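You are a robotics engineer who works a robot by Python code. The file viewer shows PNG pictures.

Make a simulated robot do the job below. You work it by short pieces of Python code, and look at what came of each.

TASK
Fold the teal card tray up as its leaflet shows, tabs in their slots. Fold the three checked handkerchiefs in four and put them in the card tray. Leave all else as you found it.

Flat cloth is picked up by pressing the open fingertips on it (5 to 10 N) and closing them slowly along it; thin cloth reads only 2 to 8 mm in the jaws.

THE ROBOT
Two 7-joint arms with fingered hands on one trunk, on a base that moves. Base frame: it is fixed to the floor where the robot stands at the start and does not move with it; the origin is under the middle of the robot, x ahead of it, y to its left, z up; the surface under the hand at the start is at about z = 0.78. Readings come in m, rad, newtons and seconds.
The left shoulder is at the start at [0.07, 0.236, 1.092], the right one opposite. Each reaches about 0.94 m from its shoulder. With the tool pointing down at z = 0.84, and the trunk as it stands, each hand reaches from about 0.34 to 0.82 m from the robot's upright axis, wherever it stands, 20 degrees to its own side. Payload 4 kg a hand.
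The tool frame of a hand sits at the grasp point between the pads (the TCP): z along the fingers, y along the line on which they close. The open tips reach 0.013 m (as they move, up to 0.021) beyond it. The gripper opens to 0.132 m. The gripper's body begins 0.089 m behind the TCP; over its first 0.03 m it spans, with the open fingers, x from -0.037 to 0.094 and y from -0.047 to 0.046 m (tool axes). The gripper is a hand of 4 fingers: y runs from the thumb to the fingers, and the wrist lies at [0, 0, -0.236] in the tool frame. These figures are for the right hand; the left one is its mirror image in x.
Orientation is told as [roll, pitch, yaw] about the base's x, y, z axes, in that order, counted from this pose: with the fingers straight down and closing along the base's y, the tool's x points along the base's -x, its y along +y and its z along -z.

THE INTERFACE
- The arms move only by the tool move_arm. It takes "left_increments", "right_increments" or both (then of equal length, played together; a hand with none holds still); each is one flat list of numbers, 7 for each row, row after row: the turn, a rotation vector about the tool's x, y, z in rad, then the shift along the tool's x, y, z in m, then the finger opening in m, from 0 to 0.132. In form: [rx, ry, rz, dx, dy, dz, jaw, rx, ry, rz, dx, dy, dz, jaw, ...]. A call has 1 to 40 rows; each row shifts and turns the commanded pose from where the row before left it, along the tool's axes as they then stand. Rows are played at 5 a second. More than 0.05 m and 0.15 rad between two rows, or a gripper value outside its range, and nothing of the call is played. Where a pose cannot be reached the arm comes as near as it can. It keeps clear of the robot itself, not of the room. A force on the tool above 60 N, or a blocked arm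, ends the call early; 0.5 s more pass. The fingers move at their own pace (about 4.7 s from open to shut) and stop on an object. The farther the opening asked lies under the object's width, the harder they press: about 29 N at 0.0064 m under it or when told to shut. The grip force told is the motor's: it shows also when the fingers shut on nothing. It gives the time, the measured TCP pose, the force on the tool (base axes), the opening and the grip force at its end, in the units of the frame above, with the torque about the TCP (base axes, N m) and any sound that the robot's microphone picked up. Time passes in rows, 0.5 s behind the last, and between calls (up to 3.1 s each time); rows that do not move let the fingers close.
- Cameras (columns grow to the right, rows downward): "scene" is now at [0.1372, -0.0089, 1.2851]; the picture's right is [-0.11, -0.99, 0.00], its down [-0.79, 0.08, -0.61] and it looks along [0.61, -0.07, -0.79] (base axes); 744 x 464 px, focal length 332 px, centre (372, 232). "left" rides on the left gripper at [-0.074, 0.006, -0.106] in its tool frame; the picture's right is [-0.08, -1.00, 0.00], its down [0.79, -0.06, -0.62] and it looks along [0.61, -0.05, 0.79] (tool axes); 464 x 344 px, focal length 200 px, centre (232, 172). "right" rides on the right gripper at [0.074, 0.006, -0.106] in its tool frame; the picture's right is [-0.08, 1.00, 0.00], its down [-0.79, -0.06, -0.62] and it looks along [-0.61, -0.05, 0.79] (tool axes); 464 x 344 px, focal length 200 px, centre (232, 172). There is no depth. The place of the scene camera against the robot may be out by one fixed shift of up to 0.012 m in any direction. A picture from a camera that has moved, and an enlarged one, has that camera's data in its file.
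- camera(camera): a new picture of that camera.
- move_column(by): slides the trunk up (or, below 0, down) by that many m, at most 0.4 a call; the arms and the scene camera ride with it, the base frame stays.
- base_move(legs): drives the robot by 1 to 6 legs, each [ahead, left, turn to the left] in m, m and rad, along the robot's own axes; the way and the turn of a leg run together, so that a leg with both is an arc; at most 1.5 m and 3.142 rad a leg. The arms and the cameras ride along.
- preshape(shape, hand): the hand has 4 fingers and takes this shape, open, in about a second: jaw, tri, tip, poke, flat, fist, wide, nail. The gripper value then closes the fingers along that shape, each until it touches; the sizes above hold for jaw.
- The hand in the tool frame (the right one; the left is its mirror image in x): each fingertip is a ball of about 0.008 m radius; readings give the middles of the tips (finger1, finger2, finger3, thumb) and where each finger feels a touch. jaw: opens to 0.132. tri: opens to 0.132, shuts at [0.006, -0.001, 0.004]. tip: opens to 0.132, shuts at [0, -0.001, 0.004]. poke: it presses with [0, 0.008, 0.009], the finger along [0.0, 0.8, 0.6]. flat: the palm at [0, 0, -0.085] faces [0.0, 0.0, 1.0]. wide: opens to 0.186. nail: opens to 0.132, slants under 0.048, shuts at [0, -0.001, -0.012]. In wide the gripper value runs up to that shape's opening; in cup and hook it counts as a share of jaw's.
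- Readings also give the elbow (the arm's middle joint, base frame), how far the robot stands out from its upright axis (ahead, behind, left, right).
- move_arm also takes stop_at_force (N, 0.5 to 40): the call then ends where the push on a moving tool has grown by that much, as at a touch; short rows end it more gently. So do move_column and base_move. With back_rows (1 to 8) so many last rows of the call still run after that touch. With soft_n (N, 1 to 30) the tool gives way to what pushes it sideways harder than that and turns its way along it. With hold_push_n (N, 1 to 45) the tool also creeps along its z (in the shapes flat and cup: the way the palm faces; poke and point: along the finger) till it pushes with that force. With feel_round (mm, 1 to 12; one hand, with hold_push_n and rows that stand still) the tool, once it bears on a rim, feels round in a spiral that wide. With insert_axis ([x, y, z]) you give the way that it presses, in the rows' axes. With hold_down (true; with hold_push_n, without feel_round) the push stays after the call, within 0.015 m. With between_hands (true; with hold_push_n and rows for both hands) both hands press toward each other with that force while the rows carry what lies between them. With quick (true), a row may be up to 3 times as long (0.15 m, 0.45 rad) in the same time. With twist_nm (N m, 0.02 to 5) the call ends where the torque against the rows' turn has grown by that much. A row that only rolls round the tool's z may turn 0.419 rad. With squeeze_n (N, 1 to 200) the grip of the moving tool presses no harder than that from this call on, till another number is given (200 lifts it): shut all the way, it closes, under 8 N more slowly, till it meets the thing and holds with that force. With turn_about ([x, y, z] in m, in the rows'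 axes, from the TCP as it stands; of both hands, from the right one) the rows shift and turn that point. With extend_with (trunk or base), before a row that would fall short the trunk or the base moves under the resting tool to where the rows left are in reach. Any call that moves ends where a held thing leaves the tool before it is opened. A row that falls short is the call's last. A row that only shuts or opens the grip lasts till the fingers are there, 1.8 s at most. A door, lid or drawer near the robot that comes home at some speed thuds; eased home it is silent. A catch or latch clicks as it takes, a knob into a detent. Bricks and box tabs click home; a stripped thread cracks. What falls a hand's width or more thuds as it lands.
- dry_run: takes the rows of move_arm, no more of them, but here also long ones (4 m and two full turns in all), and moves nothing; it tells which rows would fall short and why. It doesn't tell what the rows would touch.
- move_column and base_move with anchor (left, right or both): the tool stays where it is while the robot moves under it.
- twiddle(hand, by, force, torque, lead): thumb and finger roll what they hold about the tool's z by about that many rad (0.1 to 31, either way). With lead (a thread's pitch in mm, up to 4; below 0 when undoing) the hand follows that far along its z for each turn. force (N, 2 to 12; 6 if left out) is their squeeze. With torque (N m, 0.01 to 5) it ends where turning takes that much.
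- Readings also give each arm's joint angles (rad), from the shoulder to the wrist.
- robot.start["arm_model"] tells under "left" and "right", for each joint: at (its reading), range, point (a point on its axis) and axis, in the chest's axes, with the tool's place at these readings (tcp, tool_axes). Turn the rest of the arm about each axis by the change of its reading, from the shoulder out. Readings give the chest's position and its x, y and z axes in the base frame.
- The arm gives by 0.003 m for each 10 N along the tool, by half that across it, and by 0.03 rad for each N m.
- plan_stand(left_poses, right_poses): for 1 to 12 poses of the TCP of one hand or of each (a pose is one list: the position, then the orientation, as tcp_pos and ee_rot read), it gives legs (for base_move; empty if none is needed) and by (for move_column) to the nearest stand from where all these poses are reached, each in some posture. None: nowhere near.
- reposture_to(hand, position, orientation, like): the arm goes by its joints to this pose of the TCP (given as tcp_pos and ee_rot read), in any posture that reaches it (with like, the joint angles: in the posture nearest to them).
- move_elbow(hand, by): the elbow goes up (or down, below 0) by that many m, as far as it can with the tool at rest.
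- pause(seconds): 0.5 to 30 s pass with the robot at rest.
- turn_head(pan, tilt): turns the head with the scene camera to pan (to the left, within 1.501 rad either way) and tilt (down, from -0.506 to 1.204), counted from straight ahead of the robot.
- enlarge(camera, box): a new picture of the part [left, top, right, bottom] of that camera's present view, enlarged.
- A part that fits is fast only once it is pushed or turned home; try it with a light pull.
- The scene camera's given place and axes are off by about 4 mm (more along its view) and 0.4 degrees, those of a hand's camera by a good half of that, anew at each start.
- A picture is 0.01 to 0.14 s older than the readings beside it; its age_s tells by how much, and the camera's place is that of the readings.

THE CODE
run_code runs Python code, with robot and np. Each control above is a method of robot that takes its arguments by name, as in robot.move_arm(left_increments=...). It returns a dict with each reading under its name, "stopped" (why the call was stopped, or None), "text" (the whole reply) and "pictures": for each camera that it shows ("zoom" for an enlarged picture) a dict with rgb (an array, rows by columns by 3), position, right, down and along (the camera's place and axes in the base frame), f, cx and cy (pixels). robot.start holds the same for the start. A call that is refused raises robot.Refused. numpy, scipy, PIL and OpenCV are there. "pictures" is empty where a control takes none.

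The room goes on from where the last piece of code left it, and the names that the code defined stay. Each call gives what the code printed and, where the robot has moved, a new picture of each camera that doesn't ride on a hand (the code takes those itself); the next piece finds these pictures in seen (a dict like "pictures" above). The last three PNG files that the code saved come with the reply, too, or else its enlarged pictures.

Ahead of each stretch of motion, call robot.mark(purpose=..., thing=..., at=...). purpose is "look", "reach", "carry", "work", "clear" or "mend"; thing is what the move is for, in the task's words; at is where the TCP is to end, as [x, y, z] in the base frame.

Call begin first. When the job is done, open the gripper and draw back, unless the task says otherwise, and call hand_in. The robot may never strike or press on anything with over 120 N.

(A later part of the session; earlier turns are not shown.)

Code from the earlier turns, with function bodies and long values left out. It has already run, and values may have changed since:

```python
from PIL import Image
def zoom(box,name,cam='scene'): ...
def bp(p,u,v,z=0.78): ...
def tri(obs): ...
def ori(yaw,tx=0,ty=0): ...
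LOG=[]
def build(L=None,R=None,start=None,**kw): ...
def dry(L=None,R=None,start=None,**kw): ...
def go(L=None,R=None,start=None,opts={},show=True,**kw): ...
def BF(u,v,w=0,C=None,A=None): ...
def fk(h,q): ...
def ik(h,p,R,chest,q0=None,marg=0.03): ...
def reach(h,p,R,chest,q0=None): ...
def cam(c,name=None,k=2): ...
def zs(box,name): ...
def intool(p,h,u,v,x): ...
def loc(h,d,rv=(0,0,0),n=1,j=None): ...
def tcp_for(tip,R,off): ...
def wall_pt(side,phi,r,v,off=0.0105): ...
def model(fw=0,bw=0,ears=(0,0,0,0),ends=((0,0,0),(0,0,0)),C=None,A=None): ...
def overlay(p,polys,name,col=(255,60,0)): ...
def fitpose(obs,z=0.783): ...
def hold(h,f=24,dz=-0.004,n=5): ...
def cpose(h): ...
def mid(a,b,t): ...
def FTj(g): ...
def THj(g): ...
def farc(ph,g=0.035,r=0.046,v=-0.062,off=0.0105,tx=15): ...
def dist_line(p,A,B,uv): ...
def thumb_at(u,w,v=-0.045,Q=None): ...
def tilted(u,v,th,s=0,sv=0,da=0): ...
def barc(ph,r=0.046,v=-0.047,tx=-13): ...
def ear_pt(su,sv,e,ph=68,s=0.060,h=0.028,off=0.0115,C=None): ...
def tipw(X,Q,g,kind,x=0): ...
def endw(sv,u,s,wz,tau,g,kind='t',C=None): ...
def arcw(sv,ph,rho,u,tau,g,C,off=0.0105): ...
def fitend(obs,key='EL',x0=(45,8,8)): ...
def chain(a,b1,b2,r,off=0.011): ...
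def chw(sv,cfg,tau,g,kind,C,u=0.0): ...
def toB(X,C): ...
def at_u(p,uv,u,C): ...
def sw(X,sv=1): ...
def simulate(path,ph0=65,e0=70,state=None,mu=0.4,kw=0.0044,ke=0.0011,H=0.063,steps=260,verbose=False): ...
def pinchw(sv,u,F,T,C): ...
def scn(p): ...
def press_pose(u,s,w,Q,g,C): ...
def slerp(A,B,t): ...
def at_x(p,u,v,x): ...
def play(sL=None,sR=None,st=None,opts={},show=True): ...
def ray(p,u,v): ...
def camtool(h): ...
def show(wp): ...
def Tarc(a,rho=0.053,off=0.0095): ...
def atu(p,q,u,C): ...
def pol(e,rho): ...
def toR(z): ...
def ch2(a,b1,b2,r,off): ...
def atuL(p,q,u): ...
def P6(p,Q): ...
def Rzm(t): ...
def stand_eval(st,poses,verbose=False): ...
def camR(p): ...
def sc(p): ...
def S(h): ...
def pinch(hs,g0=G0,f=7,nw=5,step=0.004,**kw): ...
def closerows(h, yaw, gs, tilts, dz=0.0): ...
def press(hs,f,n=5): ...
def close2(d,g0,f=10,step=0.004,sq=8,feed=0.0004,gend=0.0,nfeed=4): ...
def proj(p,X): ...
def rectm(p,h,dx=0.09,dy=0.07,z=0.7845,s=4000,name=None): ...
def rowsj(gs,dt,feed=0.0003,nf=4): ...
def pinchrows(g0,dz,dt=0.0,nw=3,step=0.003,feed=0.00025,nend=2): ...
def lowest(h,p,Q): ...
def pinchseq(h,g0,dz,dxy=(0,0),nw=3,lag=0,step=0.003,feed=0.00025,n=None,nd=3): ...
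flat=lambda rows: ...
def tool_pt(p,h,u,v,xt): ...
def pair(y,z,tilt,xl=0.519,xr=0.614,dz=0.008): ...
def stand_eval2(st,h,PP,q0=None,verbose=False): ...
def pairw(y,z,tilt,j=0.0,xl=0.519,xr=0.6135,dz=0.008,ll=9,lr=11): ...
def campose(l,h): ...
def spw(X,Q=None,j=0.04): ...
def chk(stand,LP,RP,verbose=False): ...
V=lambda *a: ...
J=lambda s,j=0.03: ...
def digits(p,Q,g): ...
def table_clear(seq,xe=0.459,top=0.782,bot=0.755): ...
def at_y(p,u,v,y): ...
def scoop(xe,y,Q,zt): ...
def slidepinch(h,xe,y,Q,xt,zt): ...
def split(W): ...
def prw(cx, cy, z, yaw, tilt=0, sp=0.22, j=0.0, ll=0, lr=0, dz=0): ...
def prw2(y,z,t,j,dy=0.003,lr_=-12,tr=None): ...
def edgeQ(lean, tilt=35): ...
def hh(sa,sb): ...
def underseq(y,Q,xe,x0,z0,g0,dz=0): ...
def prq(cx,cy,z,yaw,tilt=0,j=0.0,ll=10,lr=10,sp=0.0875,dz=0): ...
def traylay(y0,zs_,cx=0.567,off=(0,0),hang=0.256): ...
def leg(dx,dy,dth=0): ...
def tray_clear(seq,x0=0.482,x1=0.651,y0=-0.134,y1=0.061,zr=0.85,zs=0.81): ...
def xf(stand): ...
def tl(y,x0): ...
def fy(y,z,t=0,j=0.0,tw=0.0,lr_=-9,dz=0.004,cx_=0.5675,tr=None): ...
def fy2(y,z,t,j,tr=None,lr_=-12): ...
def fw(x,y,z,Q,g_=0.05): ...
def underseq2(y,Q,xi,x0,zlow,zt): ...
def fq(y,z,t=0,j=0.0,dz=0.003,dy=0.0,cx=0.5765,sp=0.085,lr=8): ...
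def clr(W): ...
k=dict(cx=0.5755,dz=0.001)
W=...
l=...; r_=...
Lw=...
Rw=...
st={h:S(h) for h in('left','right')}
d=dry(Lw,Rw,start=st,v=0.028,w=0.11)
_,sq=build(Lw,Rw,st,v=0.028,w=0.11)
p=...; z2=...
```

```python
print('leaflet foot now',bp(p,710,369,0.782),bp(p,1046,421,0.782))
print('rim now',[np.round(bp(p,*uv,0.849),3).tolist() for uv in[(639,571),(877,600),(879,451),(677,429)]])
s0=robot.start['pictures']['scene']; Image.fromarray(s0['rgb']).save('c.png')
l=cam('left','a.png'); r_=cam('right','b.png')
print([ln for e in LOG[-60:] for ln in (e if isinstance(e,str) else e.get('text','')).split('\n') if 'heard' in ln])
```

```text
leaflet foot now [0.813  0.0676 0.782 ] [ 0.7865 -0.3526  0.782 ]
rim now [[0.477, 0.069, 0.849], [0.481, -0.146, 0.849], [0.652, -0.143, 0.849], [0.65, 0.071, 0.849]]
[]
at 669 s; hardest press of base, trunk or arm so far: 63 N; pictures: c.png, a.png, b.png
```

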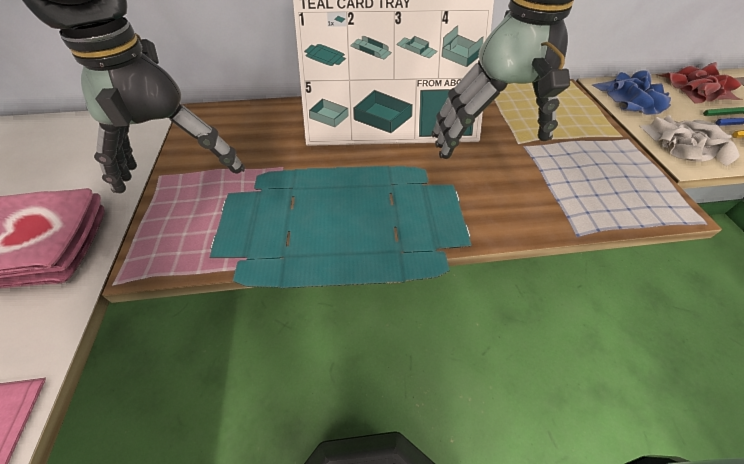

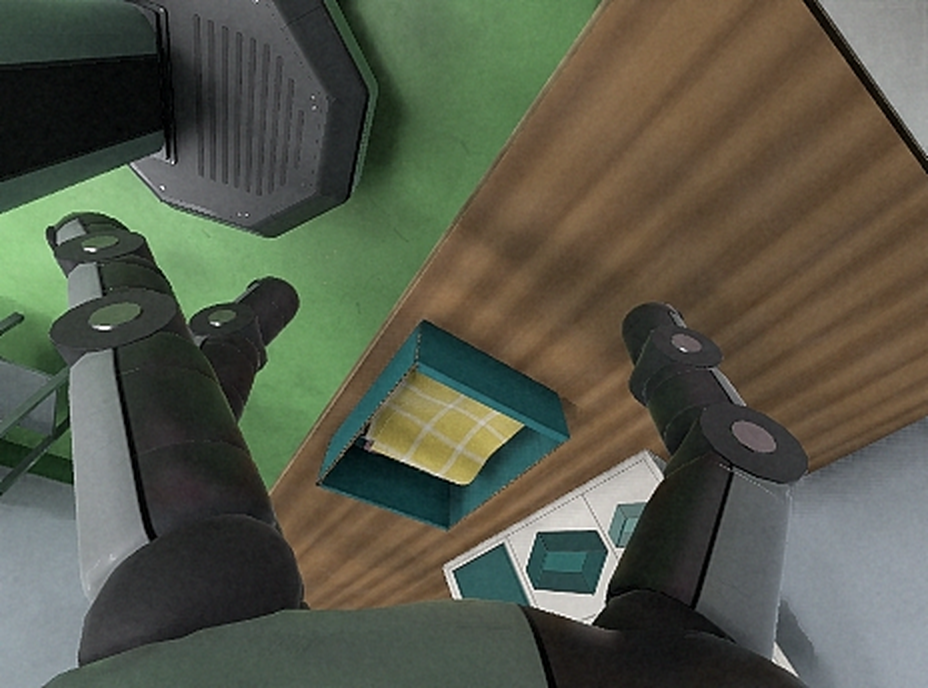

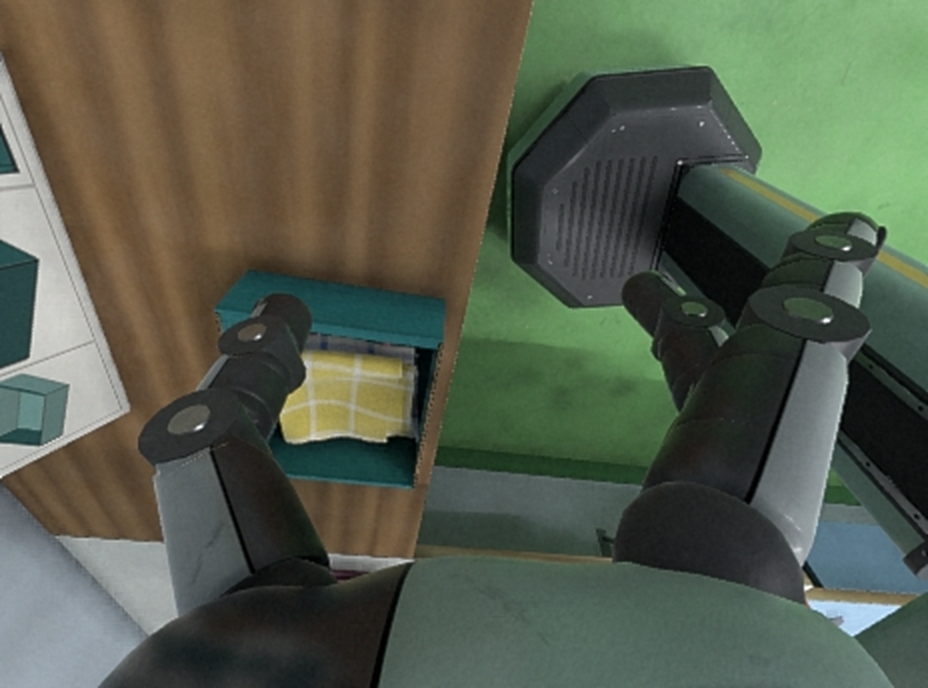

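Request:
hand_in()

```text
Handed in.
```

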